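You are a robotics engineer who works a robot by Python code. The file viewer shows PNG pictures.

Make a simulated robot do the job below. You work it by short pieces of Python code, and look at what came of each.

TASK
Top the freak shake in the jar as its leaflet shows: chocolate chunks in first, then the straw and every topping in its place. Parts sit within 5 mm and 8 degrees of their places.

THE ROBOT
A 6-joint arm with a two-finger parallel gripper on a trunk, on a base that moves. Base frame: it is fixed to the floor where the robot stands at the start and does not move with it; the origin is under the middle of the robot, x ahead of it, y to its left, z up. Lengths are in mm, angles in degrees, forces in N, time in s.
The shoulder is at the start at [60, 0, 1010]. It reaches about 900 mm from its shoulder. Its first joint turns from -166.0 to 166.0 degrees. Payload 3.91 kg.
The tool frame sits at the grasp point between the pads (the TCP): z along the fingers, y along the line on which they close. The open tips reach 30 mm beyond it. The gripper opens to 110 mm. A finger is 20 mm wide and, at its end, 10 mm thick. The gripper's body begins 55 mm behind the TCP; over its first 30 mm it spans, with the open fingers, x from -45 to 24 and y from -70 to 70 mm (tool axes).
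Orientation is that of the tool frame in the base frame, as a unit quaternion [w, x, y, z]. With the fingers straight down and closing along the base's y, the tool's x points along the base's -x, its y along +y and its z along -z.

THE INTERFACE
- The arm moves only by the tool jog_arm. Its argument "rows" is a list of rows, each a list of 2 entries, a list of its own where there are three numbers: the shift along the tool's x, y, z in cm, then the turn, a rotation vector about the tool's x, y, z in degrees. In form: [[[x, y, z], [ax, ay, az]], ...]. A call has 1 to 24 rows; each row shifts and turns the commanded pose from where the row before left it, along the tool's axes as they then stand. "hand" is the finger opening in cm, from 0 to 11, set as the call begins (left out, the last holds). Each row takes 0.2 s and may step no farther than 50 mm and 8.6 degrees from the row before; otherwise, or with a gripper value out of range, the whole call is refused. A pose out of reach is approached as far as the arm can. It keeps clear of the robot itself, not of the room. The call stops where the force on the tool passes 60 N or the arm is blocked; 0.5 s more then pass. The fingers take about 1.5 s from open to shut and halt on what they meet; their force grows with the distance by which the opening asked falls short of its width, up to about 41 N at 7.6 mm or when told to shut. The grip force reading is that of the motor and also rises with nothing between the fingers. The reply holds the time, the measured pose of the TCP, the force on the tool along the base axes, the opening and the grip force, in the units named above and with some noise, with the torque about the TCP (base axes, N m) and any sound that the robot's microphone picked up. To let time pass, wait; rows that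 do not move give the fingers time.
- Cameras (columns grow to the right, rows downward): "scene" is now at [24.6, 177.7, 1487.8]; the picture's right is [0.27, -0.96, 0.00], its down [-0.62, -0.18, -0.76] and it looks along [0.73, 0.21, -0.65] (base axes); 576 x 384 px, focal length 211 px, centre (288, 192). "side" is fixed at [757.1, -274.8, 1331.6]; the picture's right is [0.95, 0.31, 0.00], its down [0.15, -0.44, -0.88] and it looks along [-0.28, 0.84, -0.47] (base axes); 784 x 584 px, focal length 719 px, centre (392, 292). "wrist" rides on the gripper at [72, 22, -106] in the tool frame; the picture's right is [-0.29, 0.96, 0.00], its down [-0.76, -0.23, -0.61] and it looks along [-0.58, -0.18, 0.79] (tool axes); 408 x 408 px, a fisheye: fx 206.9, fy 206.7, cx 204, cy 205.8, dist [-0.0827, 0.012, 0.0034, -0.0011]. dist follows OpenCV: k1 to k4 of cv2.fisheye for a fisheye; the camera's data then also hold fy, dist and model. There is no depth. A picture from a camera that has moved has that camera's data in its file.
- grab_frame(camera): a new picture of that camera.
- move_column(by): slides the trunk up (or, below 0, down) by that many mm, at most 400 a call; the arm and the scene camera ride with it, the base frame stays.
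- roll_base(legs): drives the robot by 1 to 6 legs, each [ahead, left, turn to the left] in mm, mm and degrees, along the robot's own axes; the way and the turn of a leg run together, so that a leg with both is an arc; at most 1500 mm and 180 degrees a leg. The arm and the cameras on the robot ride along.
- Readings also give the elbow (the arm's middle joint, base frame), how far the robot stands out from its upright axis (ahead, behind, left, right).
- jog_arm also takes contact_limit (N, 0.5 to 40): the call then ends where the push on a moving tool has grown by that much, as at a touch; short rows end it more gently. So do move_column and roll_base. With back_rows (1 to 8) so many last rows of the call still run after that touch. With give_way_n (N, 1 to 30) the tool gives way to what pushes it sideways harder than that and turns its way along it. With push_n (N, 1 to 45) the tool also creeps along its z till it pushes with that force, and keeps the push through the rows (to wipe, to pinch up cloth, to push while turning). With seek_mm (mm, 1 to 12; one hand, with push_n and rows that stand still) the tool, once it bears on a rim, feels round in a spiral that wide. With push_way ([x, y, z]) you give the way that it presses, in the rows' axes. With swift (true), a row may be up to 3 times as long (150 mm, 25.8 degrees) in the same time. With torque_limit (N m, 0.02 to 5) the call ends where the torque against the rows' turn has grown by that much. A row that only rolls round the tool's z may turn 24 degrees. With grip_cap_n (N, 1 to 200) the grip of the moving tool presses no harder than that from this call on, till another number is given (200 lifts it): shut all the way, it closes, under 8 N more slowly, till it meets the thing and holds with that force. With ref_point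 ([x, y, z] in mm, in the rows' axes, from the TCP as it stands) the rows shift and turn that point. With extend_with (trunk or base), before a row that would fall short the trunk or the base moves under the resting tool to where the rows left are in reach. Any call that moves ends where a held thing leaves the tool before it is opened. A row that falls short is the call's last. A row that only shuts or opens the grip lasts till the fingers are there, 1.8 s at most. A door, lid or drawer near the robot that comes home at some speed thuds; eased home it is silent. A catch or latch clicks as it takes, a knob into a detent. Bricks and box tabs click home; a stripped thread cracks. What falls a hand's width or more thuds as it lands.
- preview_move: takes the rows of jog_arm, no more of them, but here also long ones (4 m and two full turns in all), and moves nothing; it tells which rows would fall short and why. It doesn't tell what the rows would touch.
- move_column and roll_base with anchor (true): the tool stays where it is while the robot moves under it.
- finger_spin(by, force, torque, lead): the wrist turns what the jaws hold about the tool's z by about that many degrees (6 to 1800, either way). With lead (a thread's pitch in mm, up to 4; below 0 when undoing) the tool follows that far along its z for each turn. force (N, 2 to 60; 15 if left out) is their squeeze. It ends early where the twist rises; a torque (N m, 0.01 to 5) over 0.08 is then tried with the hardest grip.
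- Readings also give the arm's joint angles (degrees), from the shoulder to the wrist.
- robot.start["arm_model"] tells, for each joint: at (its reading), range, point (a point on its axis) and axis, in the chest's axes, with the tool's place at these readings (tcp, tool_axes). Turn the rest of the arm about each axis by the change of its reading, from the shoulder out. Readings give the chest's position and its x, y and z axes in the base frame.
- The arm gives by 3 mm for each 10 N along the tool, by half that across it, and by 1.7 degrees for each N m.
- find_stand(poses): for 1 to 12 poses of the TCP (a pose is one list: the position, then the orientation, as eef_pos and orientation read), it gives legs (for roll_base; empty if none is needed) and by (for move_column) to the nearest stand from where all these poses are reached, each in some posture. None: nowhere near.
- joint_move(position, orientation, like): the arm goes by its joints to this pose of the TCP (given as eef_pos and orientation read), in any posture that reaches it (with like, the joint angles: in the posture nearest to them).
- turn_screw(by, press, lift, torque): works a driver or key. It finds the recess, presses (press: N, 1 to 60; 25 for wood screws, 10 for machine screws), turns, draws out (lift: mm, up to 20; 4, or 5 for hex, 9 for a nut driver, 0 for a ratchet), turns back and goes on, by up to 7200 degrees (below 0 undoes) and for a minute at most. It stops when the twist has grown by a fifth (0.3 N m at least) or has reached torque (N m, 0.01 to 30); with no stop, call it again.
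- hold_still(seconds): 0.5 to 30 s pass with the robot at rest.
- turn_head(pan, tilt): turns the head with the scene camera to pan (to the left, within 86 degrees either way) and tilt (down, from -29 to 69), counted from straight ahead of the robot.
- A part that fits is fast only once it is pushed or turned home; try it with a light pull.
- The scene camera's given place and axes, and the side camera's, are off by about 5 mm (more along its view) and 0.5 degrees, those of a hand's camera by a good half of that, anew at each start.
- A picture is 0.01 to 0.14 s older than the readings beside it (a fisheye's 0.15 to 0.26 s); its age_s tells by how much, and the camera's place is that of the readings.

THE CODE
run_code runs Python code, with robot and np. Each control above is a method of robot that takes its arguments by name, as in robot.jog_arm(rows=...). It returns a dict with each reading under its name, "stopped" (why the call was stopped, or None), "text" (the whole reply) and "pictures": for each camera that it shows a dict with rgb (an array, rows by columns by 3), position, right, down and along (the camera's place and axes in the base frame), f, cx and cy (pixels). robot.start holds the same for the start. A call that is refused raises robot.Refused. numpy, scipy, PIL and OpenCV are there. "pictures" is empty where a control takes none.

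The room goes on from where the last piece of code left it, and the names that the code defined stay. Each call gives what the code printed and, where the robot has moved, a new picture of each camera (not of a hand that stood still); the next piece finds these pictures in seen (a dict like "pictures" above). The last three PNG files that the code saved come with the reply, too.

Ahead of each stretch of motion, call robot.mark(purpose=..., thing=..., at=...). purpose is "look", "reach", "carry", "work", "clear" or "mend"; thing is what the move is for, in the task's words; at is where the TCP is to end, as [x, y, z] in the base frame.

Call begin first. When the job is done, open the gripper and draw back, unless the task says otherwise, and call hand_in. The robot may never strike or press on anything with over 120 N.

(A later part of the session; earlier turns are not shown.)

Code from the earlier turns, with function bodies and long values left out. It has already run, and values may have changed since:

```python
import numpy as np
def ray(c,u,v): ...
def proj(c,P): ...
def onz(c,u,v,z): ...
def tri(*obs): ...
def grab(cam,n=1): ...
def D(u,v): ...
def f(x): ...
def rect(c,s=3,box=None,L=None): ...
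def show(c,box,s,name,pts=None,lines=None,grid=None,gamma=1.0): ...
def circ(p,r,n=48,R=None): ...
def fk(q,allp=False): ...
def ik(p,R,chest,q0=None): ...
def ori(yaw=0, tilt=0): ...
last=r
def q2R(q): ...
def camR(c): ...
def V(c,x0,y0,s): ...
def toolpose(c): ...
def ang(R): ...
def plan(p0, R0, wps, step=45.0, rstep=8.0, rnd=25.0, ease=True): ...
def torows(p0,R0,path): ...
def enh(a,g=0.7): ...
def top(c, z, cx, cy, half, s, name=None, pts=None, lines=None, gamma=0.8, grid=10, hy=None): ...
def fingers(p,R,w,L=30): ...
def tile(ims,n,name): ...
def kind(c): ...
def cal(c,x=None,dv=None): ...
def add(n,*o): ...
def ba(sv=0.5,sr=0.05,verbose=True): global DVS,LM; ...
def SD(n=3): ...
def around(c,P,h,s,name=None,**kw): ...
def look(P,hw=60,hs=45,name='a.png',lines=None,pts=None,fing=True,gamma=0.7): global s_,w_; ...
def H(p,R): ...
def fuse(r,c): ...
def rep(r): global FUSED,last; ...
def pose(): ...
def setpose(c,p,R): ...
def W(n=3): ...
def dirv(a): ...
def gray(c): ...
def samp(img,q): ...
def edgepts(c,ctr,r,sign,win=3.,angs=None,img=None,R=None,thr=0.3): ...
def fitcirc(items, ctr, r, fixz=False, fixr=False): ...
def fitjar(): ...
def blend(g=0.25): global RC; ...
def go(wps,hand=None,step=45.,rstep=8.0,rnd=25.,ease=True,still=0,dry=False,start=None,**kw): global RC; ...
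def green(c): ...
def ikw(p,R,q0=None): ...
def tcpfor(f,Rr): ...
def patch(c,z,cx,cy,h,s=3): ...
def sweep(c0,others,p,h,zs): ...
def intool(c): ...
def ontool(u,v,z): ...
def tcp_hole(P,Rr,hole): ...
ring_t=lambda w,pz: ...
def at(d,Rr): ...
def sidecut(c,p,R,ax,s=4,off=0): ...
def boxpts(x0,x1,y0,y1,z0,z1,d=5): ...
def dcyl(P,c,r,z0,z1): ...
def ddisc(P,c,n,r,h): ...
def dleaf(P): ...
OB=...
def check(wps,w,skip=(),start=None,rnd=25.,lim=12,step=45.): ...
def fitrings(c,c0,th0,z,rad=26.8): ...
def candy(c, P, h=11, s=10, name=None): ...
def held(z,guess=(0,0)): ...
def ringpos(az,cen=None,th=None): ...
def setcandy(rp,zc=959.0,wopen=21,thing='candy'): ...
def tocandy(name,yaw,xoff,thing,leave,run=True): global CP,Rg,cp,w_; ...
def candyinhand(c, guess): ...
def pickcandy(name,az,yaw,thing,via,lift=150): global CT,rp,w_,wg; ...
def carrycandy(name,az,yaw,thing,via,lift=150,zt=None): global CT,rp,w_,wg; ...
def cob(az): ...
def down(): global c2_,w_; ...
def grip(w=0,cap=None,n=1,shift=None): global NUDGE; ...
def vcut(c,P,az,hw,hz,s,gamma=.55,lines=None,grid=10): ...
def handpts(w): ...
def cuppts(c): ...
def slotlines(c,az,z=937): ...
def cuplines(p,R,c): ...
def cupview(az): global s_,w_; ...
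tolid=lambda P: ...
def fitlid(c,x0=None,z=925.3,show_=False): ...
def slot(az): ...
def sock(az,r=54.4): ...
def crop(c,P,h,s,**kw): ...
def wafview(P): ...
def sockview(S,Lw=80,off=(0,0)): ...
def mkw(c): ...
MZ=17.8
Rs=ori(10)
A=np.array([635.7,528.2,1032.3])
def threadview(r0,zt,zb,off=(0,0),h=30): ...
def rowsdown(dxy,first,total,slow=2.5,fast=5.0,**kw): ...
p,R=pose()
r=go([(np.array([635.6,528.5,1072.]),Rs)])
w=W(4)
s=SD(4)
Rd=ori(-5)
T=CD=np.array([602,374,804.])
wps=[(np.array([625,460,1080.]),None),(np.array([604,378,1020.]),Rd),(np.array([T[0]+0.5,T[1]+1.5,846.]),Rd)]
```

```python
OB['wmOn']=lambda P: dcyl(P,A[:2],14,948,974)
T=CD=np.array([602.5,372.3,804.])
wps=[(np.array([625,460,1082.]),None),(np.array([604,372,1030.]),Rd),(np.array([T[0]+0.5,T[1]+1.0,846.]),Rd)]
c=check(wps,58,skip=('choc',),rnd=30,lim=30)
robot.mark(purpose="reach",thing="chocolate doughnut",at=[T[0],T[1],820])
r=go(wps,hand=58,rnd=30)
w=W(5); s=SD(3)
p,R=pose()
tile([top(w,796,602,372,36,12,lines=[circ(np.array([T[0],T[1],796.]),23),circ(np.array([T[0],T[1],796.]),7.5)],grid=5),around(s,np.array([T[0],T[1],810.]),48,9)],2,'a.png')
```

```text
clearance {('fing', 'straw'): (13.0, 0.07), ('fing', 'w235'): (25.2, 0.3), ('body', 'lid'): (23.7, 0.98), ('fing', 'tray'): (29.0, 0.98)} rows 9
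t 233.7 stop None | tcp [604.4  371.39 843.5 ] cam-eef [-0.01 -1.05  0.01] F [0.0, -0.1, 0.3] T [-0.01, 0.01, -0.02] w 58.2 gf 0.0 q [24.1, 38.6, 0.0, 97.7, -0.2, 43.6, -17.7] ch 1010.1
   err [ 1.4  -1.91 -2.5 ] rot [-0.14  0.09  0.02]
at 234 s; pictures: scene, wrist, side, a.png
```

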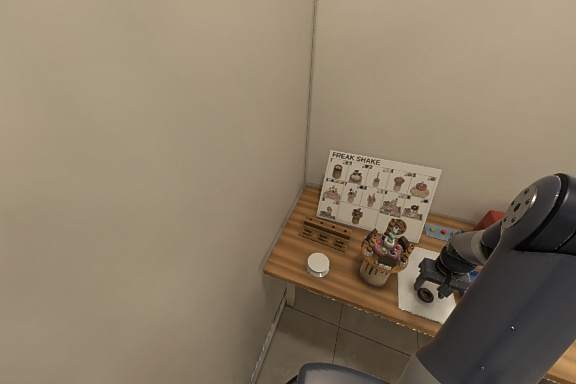

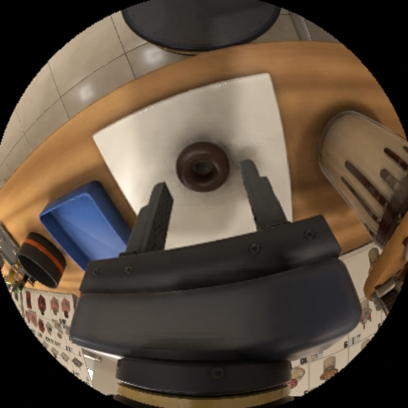

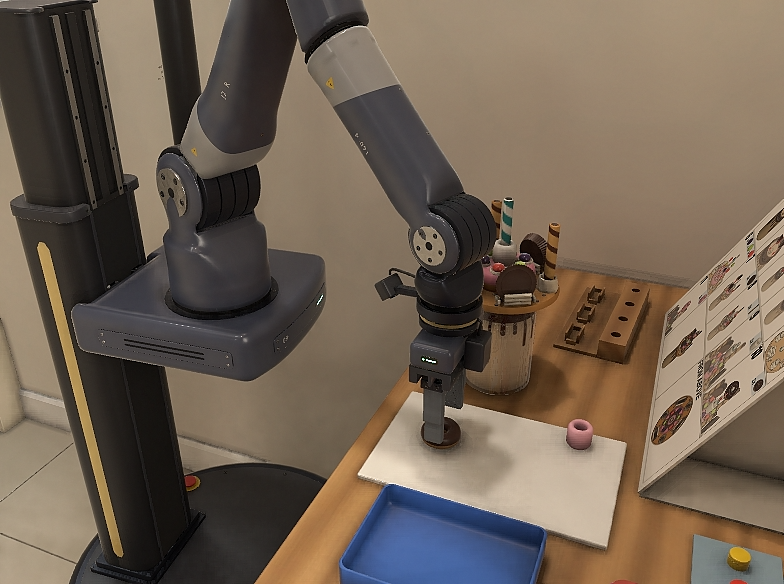

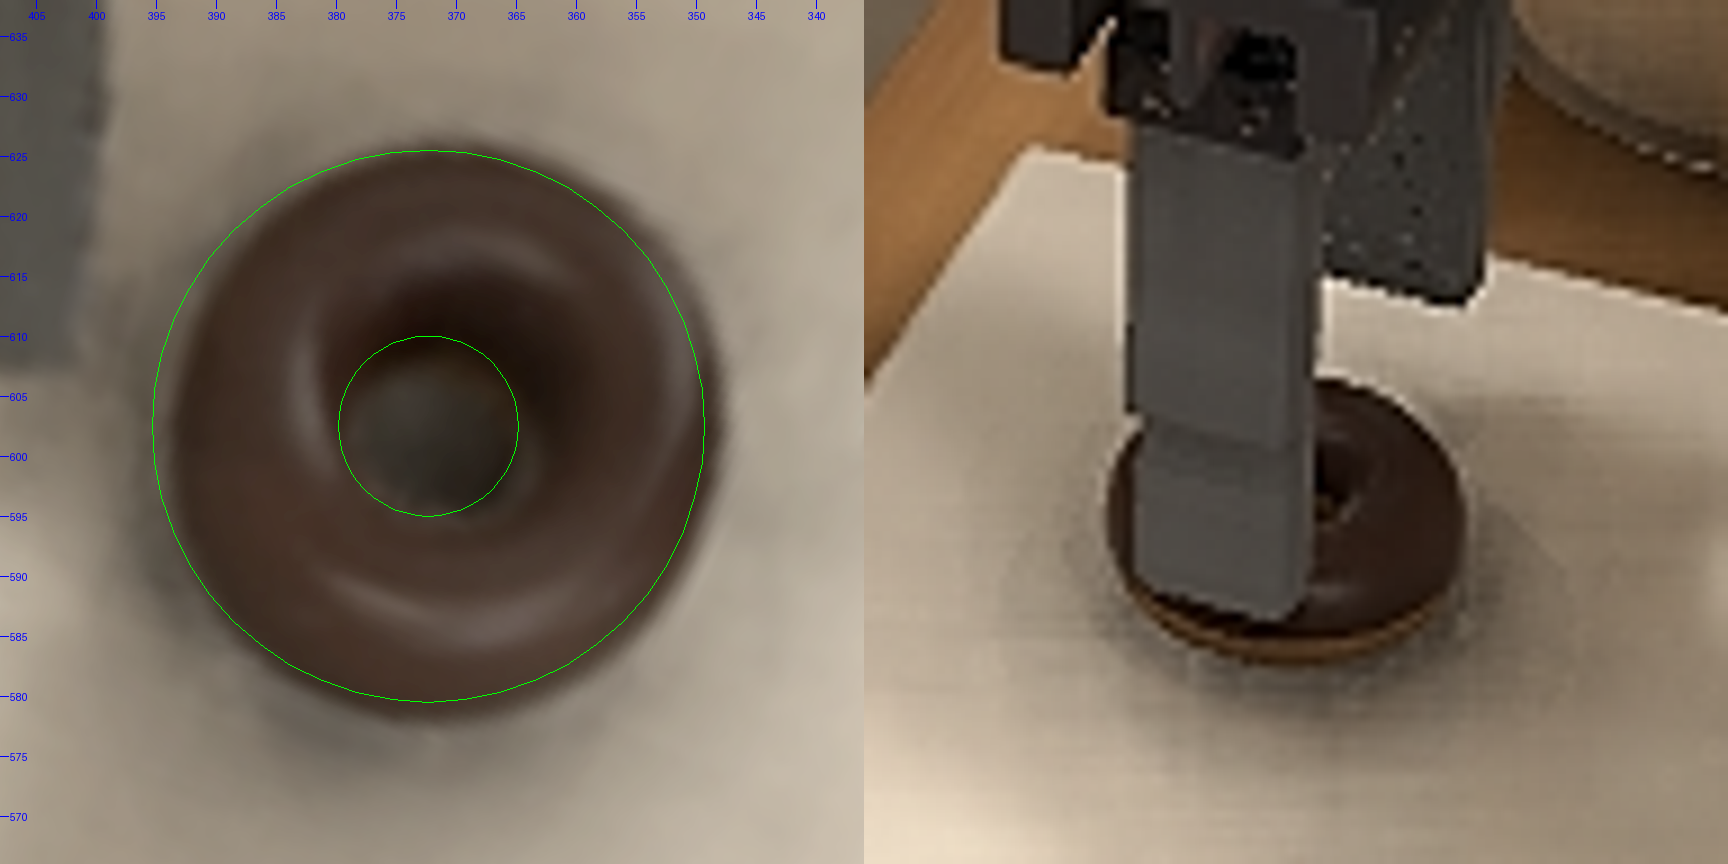

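```python
p,R=pose()
r=go([(np.array([p[0]-1.7,p[1]-0.4,834.]),Rd),(np.array([p[0]-1.7,p[1]-0.4,820.7]),Rd)],rnd=4)
p,R=pose(); rel=R.T@(np.array([602,370.8,796])-p); print(rel)
if abs(rel[1])<3 and abs(rel[0])<2.5:
    r=grip(0,cap=9)
w=W(5); s=SD(3)
p,R=pose()
Q=np.array([p[0],p[1],795.8])
L=list(fingers(p,R,last['grip_width']))+[circ(Q,23),circ(Q,7.5)]
i1,o1=crop(s,Q,40,11,grid=10,lines=L); i2,o2=crop(w,Q,44,10,grid=10,lines=L)
print(o1,o2); tile([i1,i2],2,'a.png')
```

```text
t 234.7 stop None | tcp [600.95 373.53 821.45] cam-eef [-0.18 -0.22  0.82] F [1.0, 0.0, 0.8] T [0.0, -0.03, -0.03] w 58.2 gf 0.0 q [24.1, 41.2, 0.0, 98.7, -0.2, 40.1, -17.7] ch 1010.0
   err [-1.75  2.55  0.75] rot [-0.15  0.03  0.06]
[-1.29 -2.56 25.45]
t 235.9 stop None | tcp [602.38 373.47 822.18] cam-eef [-1.38 -0.11  0.92] F [-0.1, 0.1, 0.3] T [0.02, -0.01, 0.01] w 46.6 gf 5.6 q [24.0, 41.2, 0.0, 98.5, -0.3, 40.4, -17.6] ch 1010.0
['mean force: [-0.04, -0.3, -0.08]']
(402, 392) (160, 139)
at 236 s; pictures: scene, wrist, side, a.png
```

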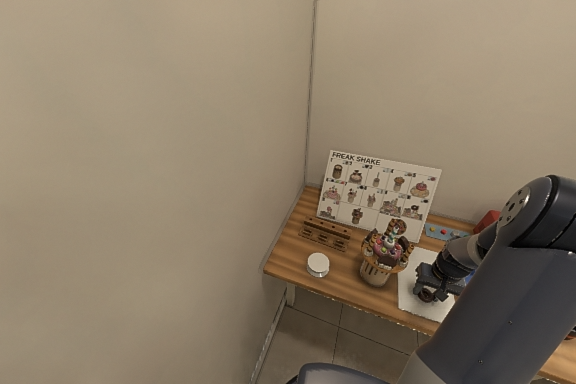

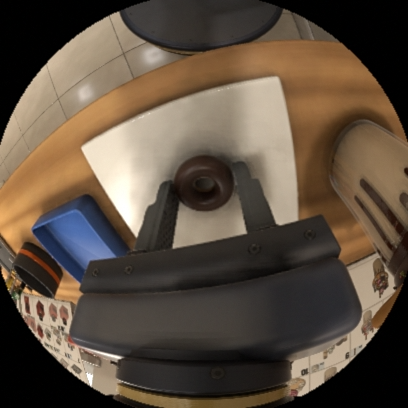

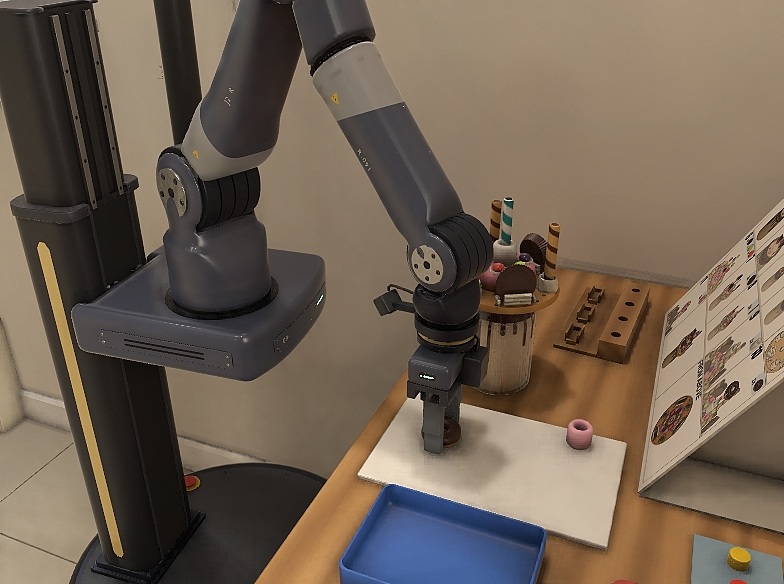

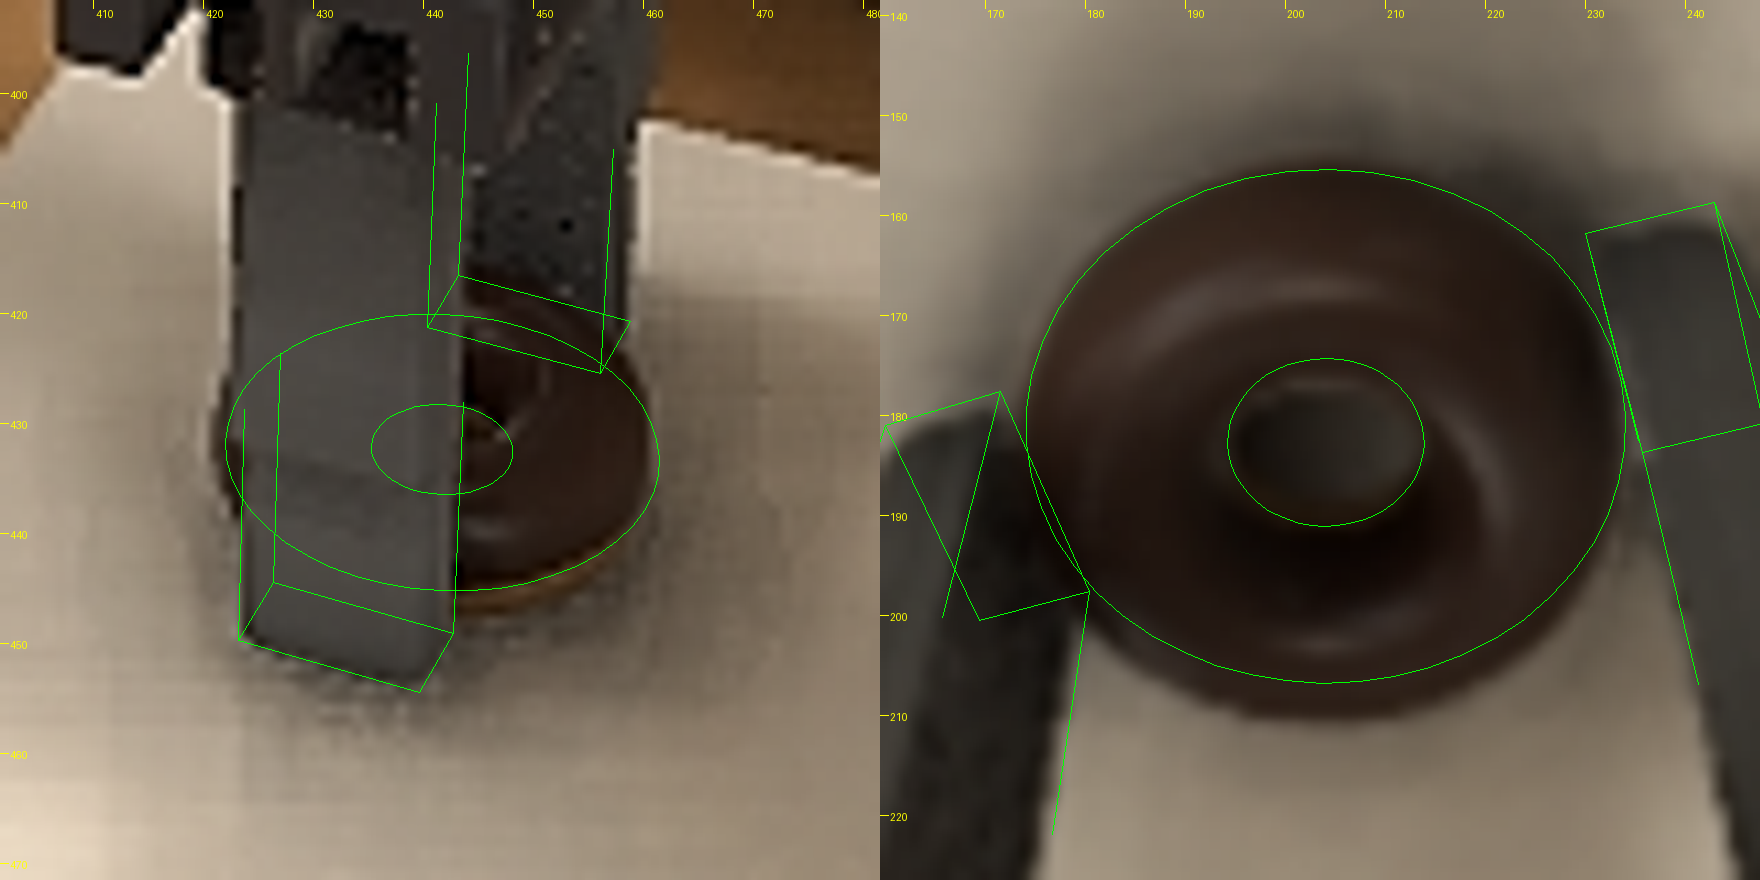

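```python
p,R=pose()
DZ=26.0
HELD=np.array([[rr*np.cos(a),rr*np.sin(a),DZ+dz] for rr,dz in ((23.3,0),(15,8.7),(15,-8.7),(21,6)) for a in np.arange(16)*np.pi/8])
del OB['choc']
wps=[(np.array([p[0],p[1]-1,1040.]),Rd),(np.array([622,460,1092.]),Rd),(np.array([A[0]-0.5,A[1]-1.5,1092.]),Rd),(np.array([A[0]-0.5,A[1]-1.5,1074.]),Rd)]
c=check(wps,47,rnd=14,lim=25)
def donview(off=(0,0),h=36):
    p,R=pose()
    Pc=p+R@np.array([off[0],off[1],DZ])
    B=np.array([A[0],A[1],975.])
    L=[circ(Pc,23.3),circ(Pc,7.5),circ(A,6),circ(B,6),np.array([A,B])]
    sc=int(430/h)
    i1,o1=crop(s,A+[0,0,5],h,sc,grid=10,lines=L,gamma=0.8); i2,o2=crop(w,A+[0,0,8],h+6,int(430/(h+6)),grid=10,lines=L,gamma=0.6)
    i3,_=crop(s,A+[0,0,5],h,sc,grid=10,gamma=0.8); i4,_=crop(w,A+[0,0,8],h+6,int(430/(h+6)),grid=10,gamma=0.6)
    tile([i1,i2,i3,i4],2,'a.png'); print(o1,o2,'centre',Pc,'straw',A)
if all(v[0]>10 or k[1] in('tray','straw') for k,v in c.items()):
    robot.mark(purpose="carry",thing="chocolate doughnut",at=[A[0],A[1],1008])
    r=go(wps,rnd=14,step=38)
    w=W(6); s=SD(5); donview()
```

```text
clearance {('body', 'lid'): (23.6, 0.02), ('fing', 'tray'): (4.5, 0.0), ('fing', 'straw'): (9.7, 0.98)} rows 11
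t 238.7 stop None | tcp [ 634.53  525.67 1073.99] cam-eef [0.44 0.57 0.62] F [0.3, -0.7, 0.5] T [0.02, 0.0, 0.0] w 46.6 gf 5.4 q [2.1, 18.4, 0.0, 81.2, -0.2, 80.5, 4.2] ch 1010.1
   err [-0.67 -1.03 -0.01] rot [-0.18  0.14 -0.02]
(473, 160) (166, 136) centre [ 634.47  525.59 1047.99] straw [ 635.7  528.2 1032.3]
at 239 s; pictures: scene, wrist, side, a.png
```

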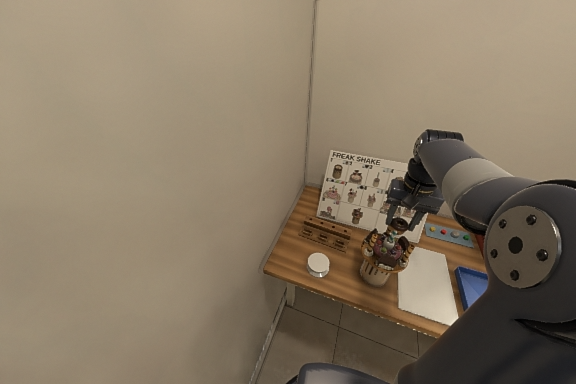

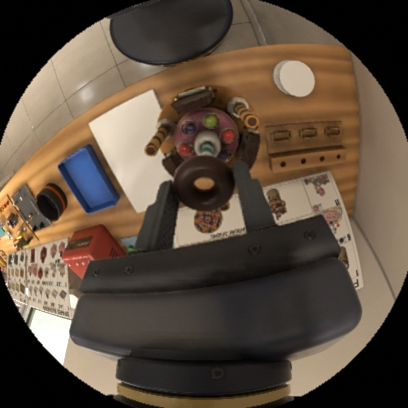

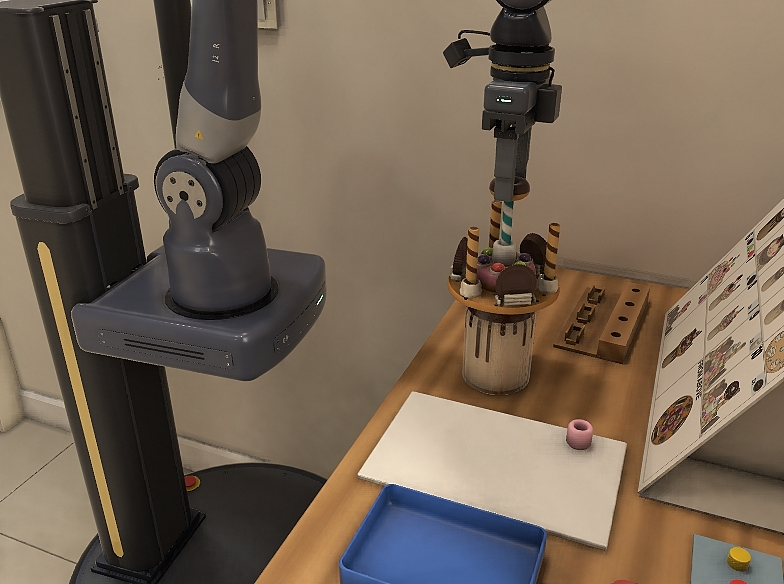

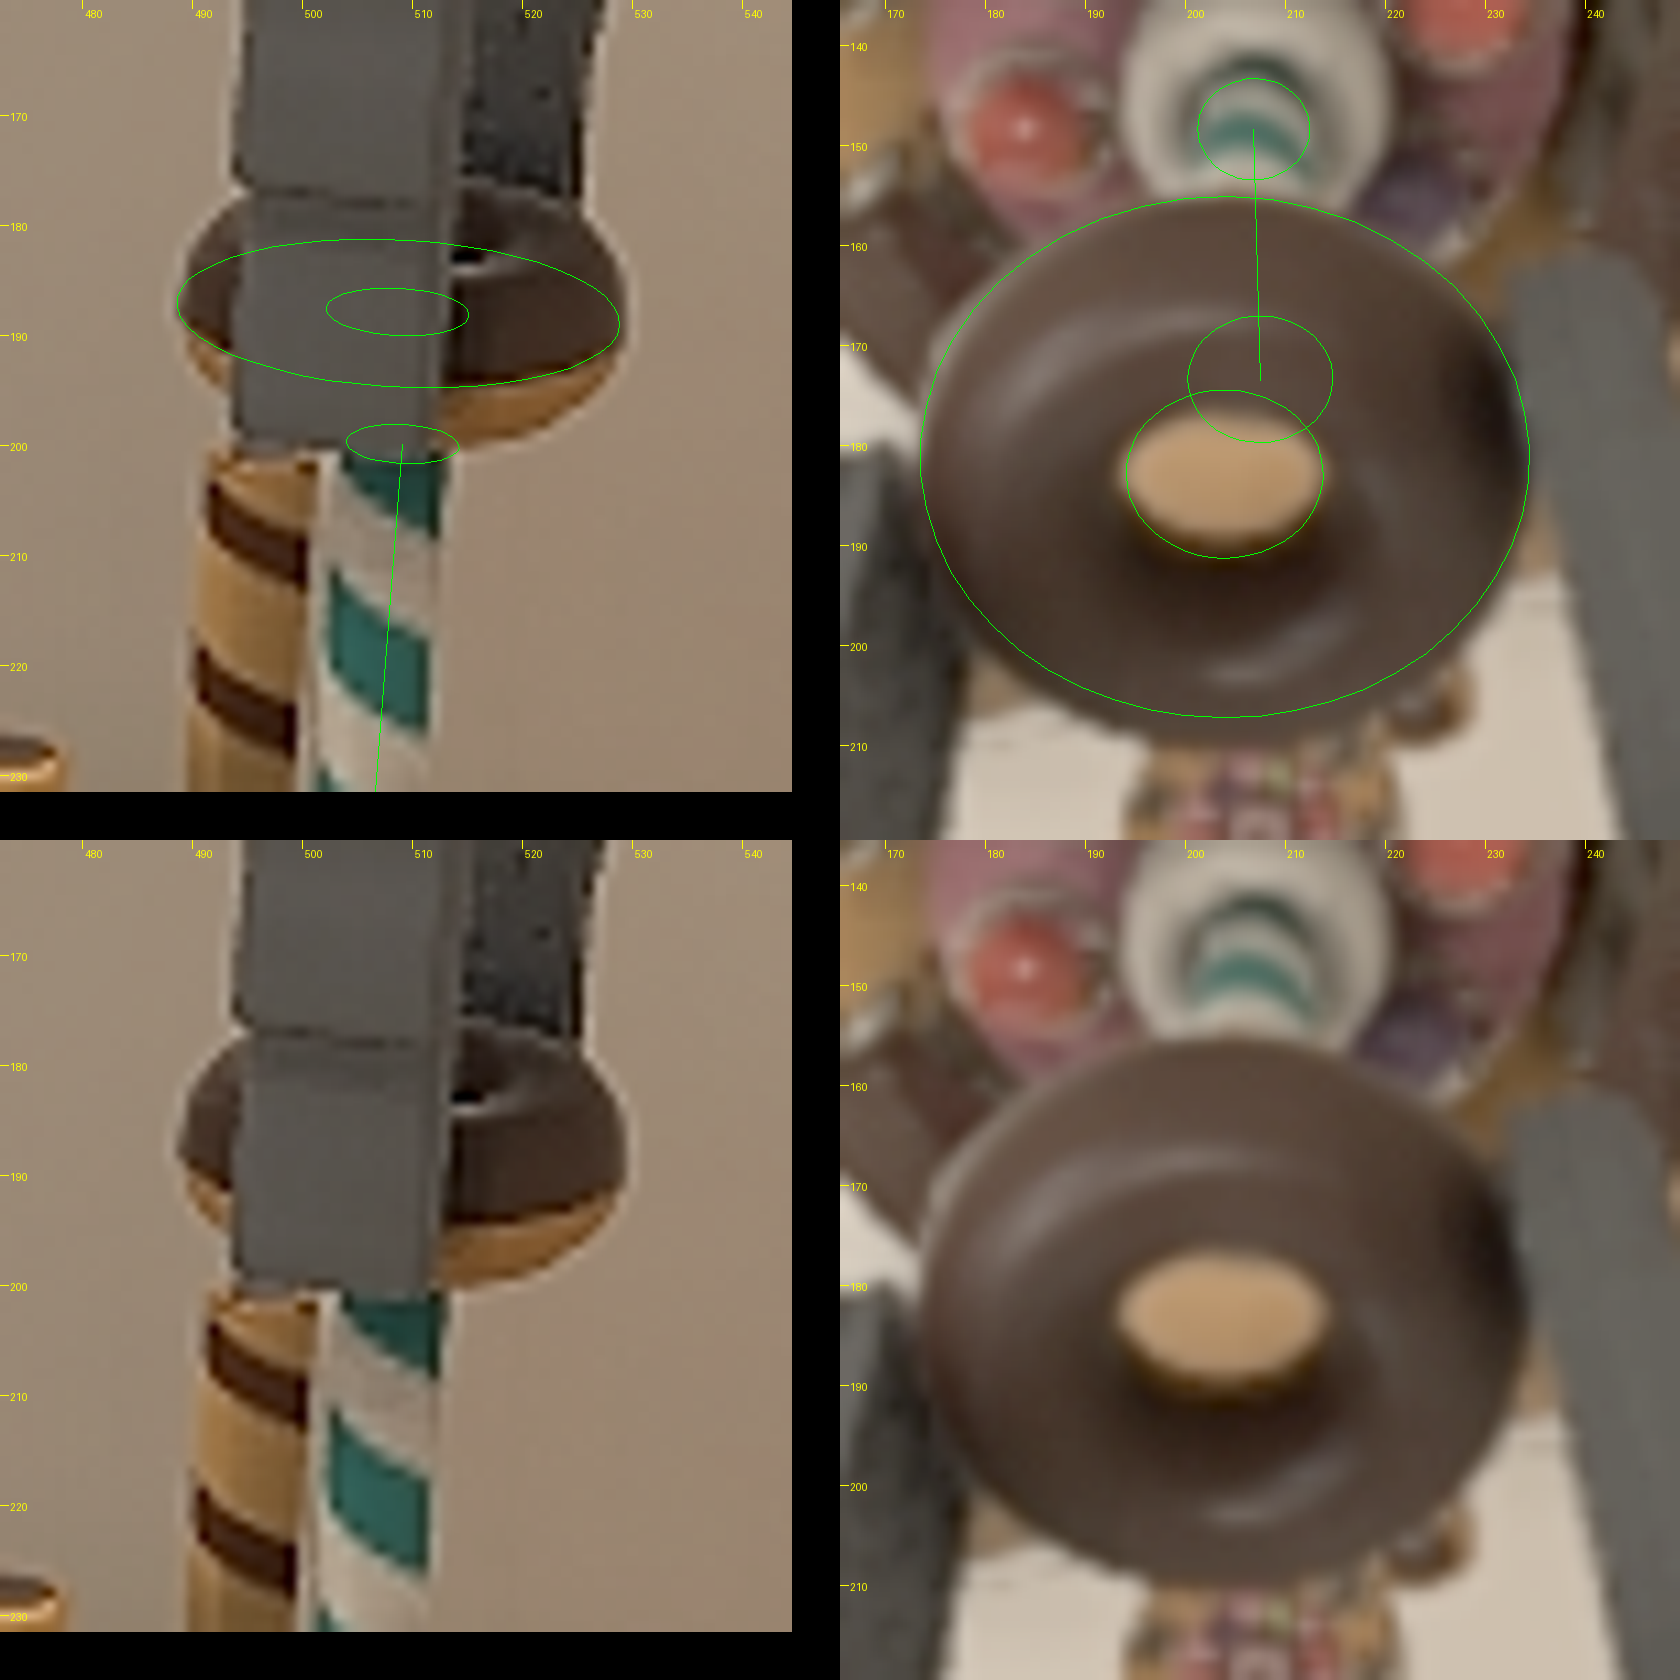

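```python
A=np.array([634.4,528.7,1032.6])
p,R=pose()
r=go([(p+[-0.4,3.0,-4],Rd),(p+[-0.4,3.0,-9],Rd)],step=5,rnd=0)
w=W(6); s=SD(5); donview()
```

```text
t 240.1 stop None | tcp [ 634.41  530.04 1065.8 ] cam-eef [ 0.02  0.12 -0.33] F [-0.3, -0.9, 0.1] T [0.03, -0.03, 0.02] w 46.6 gf 5.6 q [1.7, 18.6, 0.0, 82.3, -0.1, 79.1, 4.6] ch 1010.0
   err [0.27 1.37 0.81] rot [-0.17  0.12  0.07]
(472, 159) (160, 142) centre [ 634.35  529.96 1039.8 ] straw [ 634.4  528.7 1032.6]
at 240 s; pictures: scene, wrist, side, a.png
```

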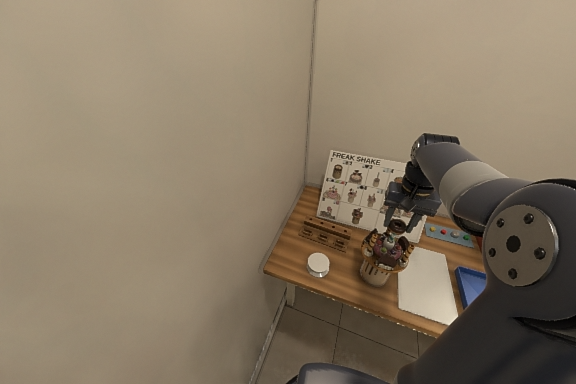

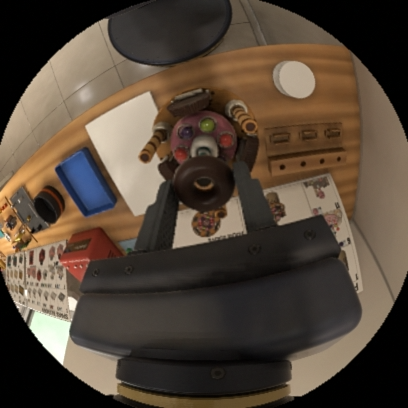

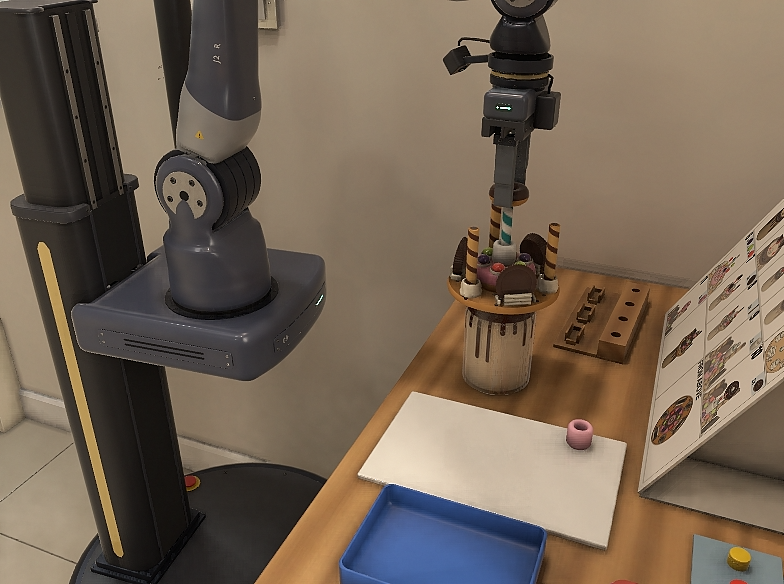

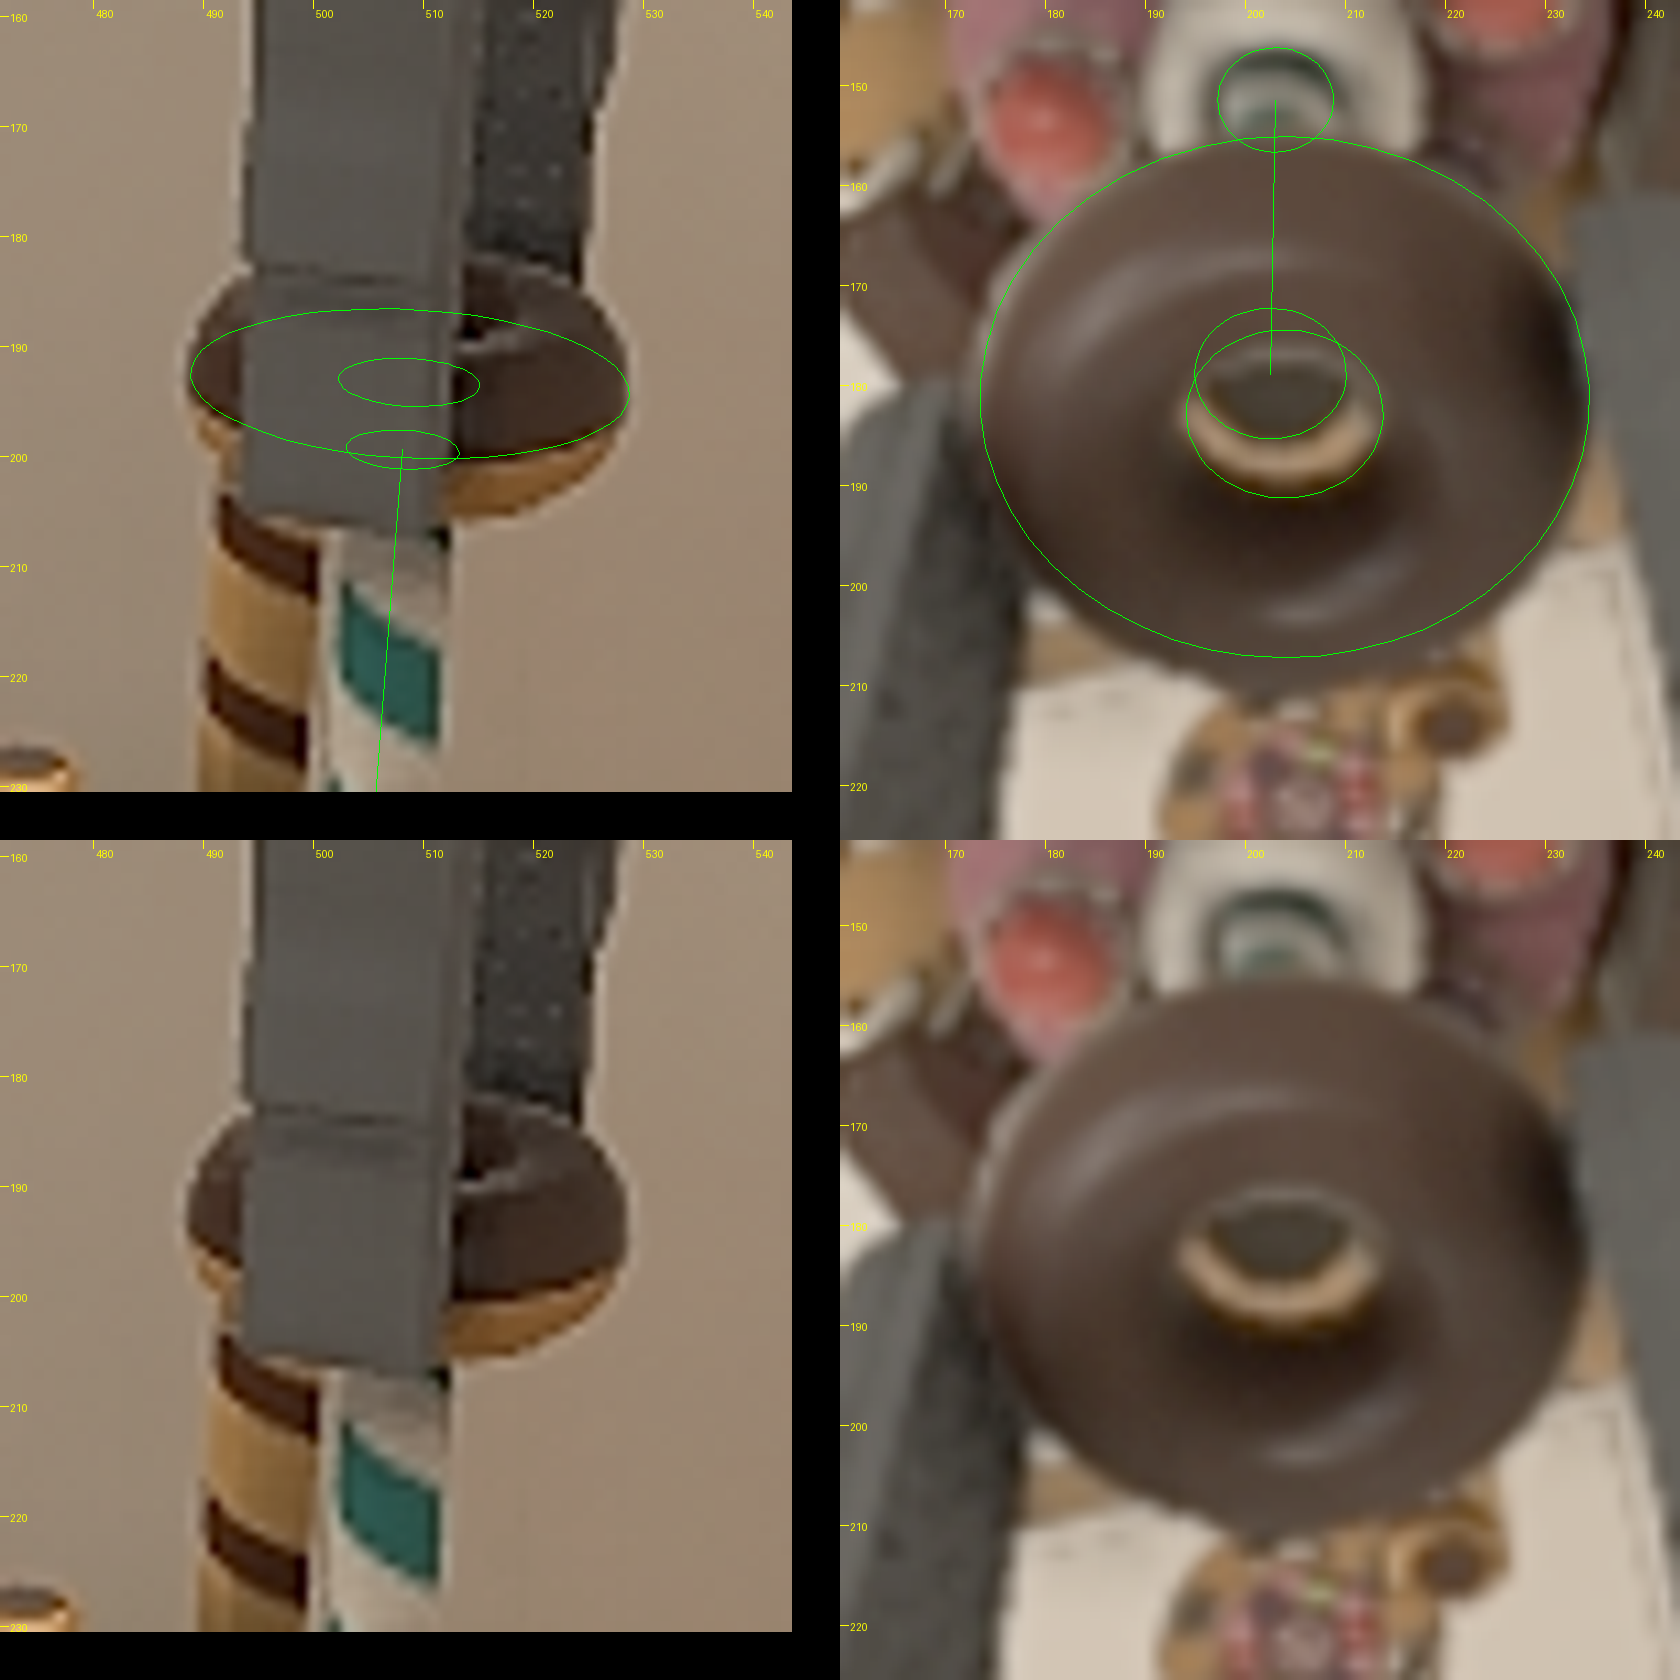

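```python
p,R=pose()
c=check([(np.array([p[0],p[1],1009.]),Rd)],54,skip=('straw','wmOn'),lim=20)
r=go([(p+[0.1,-0.1,-10],Rd)],step=2.5,rnd=0,ease=False,contact_limit=2.0)
if r['stopped'] is None:
    p,R=pose()
    r=go([(np.array([p[0]+0.5,p[1],1011.]),Rd)],step=5,rnd=0,ease=False,contact_limit=2.5)
w=W(4); s=SD(4)
tile([around(s,np.array([635.5,528,975.]),45,9),around(w,np.array([635.5,528,985.]),50,8)],2,'a.png')
```

```text
clearance {('fing', 'w235'): (7.2, 0.89), ('fing', 'w115'): (6.7, 0.94), ('fing', 's55'): (14.1, 0.94), ('fing', 's295'): (14.8, 0.94), ('fing', 'c85'): (17.7, 0.94), ('fing', 'c205'): (18.5, 0.94), ('fing', 'c25'): (18.4, 0.94), ('fing', 'c145'): (17.9, 0.94)} rows 3
t 241.4 stop None | tcp [ 633.43  530.76 1055.79] cam-eef [-0.23 -1.15  0.98] F [-0.6, 0.3, -1.0] T [-0.04, -0.02, 0.02] w 46.6 gf 5.8 q [1.8, 18.7, 0.0, 84.0, 0.0, 77.0, 4.5] ch 1010.0
   err [-1.07  0.82 -0.01] rot [-0.1  -0.29 -0.02]
t 244.0 stop stopped in row 9: the force on the tool changed by as much as was asked; the commanded pose now lies on the row's line, as far along as the tool got | tcp [ 635.49  530.12 1012.19] cam-eef [-0.38  0.4  -0.38] F [0.1, -0.8, 0.7] T [-0.01, 0.01, 0.0] w 46.6 gf 5.5 q [1.7, 21.4, 0.0, 88.5, 0.0, 69.7, 4.6] ch 1010.0
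["stopped in row 9: the force on the tool changed by as much as was asked; the commanded pose now lies on the row's line, as far along as the tool got"]
   err [ 1.55 -0.64  1.19] rot [-0.08 -0.35  0.01]
at 244 s; pictures: scene, wrist, side, a.png
```

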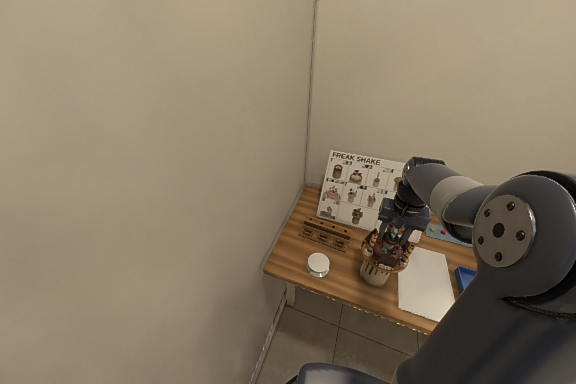

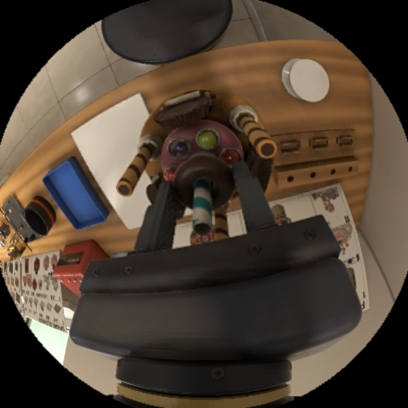

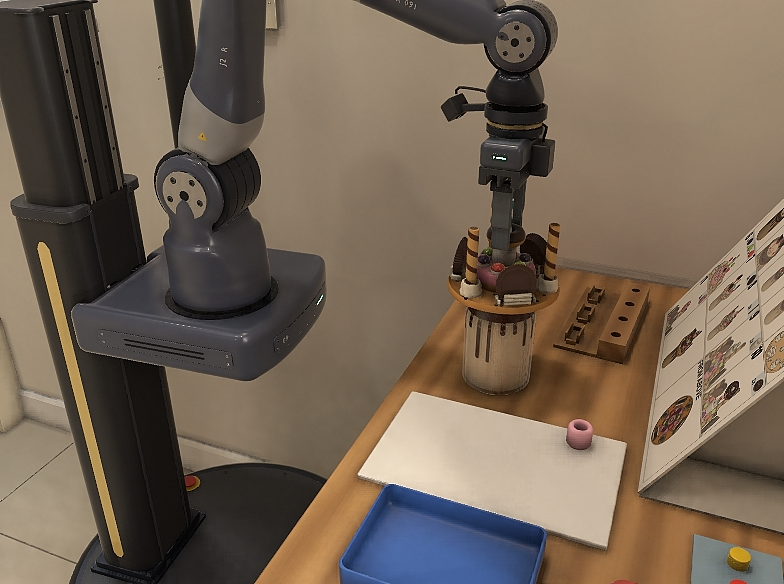

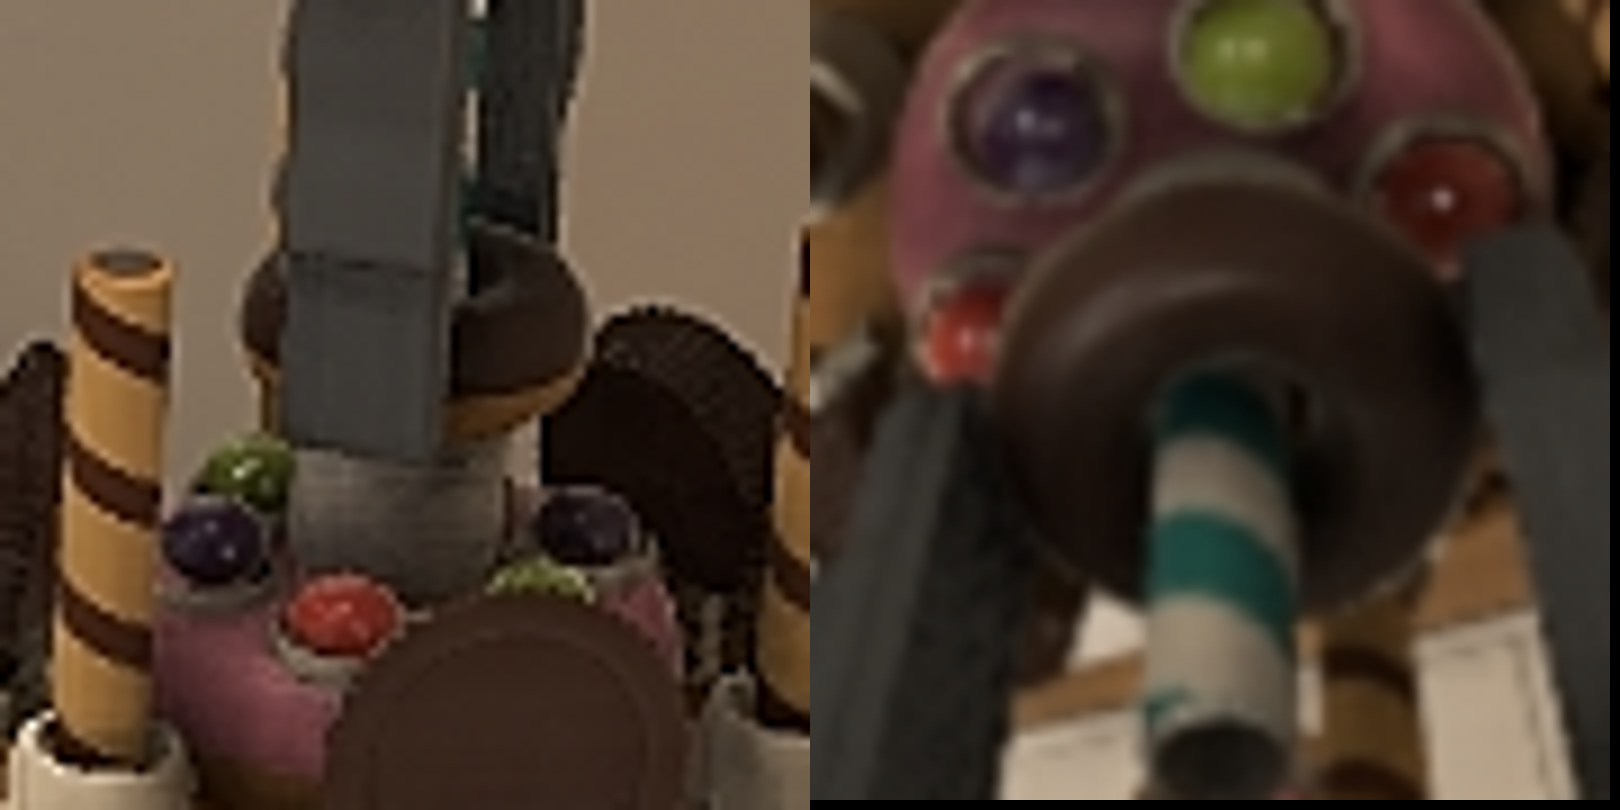

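```python
p,R=pose()
robot.mark(purpose="clear",thing="chocolate doughnut",at=[p[0],p[1],1073])
r=grip(53); HELD=None
p,R=pose()
r=go([(np.array([635.3,529.3,1073.]),Rd)])
OB['chocOn']=lambda P: dcyl(P,A[:2],24,975,994)
w=W(5); s=SD(4)
T=PM=np.array([755.2,414.4,812.])
for yaw in (10,20,30):
    Rm=ori(yaw)
    wps=[(np.array([700,470,1082.]),None),(np.array([755,414,1030.]),Rm),(np.array([T[0]-0.5,T[1]+1.0,852.]),Rm),(np.array([T[0]-0.5,T[1]+1.0,830.]),Rm)]
    c=check(wps,40,skip=('pm',),rnd=30,lim=35)
tile([around(s,np.array([635.5,528,985.]),50,9),top(w,1032.6,635,528.5,18,25,lines=[circ(A,6)],grid=2)],2,'a.png')
```

```text
t 244.6 stop None | tcp [ 633.77  530.62 1011.05] cam-eef [1.25 0.06 0.49] F [0.6, 0.1, 0.8] T [-0.01, 0.0, 0.0] w 52.7 gf 0.1 q [1.6, 21.4, 0.0, 88.7, 0.0, 69.6, 4.6] ch 1010.0
['mean force: [0.48, -0.4, 0.34]']
t 245.8 stop None | tcp [ 636.37  526.52 1074.08] cam-eef [0.55 0.41 1.95] F [0.2, 1.0, 0.3] T [-0.01, 0.03, 0.0] w 52.7 gf 0.1 q [2.3, 18.6, 0.0, 81.0, 0.3, 80.6, 3.9] ch 1010.0
   err [ 1.07 -2.78  1.08] rot [ 0.23  0.31 -0.05]
clearance {('fing', 'straw'): (13.1, 0.05), ('body', 'lid'): (20.5, 0.98), ('body', 's295'): (29.0, 0.97), ('fing', 'tray'): (13.0, 0.98)} rows 10
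clearance {('fing', 'straw'): (13.1, 0.05), ('body', 'lid'): (27.2, 0.98), ('body', 's295'): (33.7, 0.89), ('fing', 'tray'): (13.0, 0.98)} rows 11
clearance {('fing', 'straw'): (13.2, 0.04), ('body', 'lid'): (26.8, 0.99), ('body', 's295'): (33.1, 0.9), ('fing', 'tray'): (13.0, 0.99)} rows 12
at 246 s; pictures: scene, wrist, side, a.png
```

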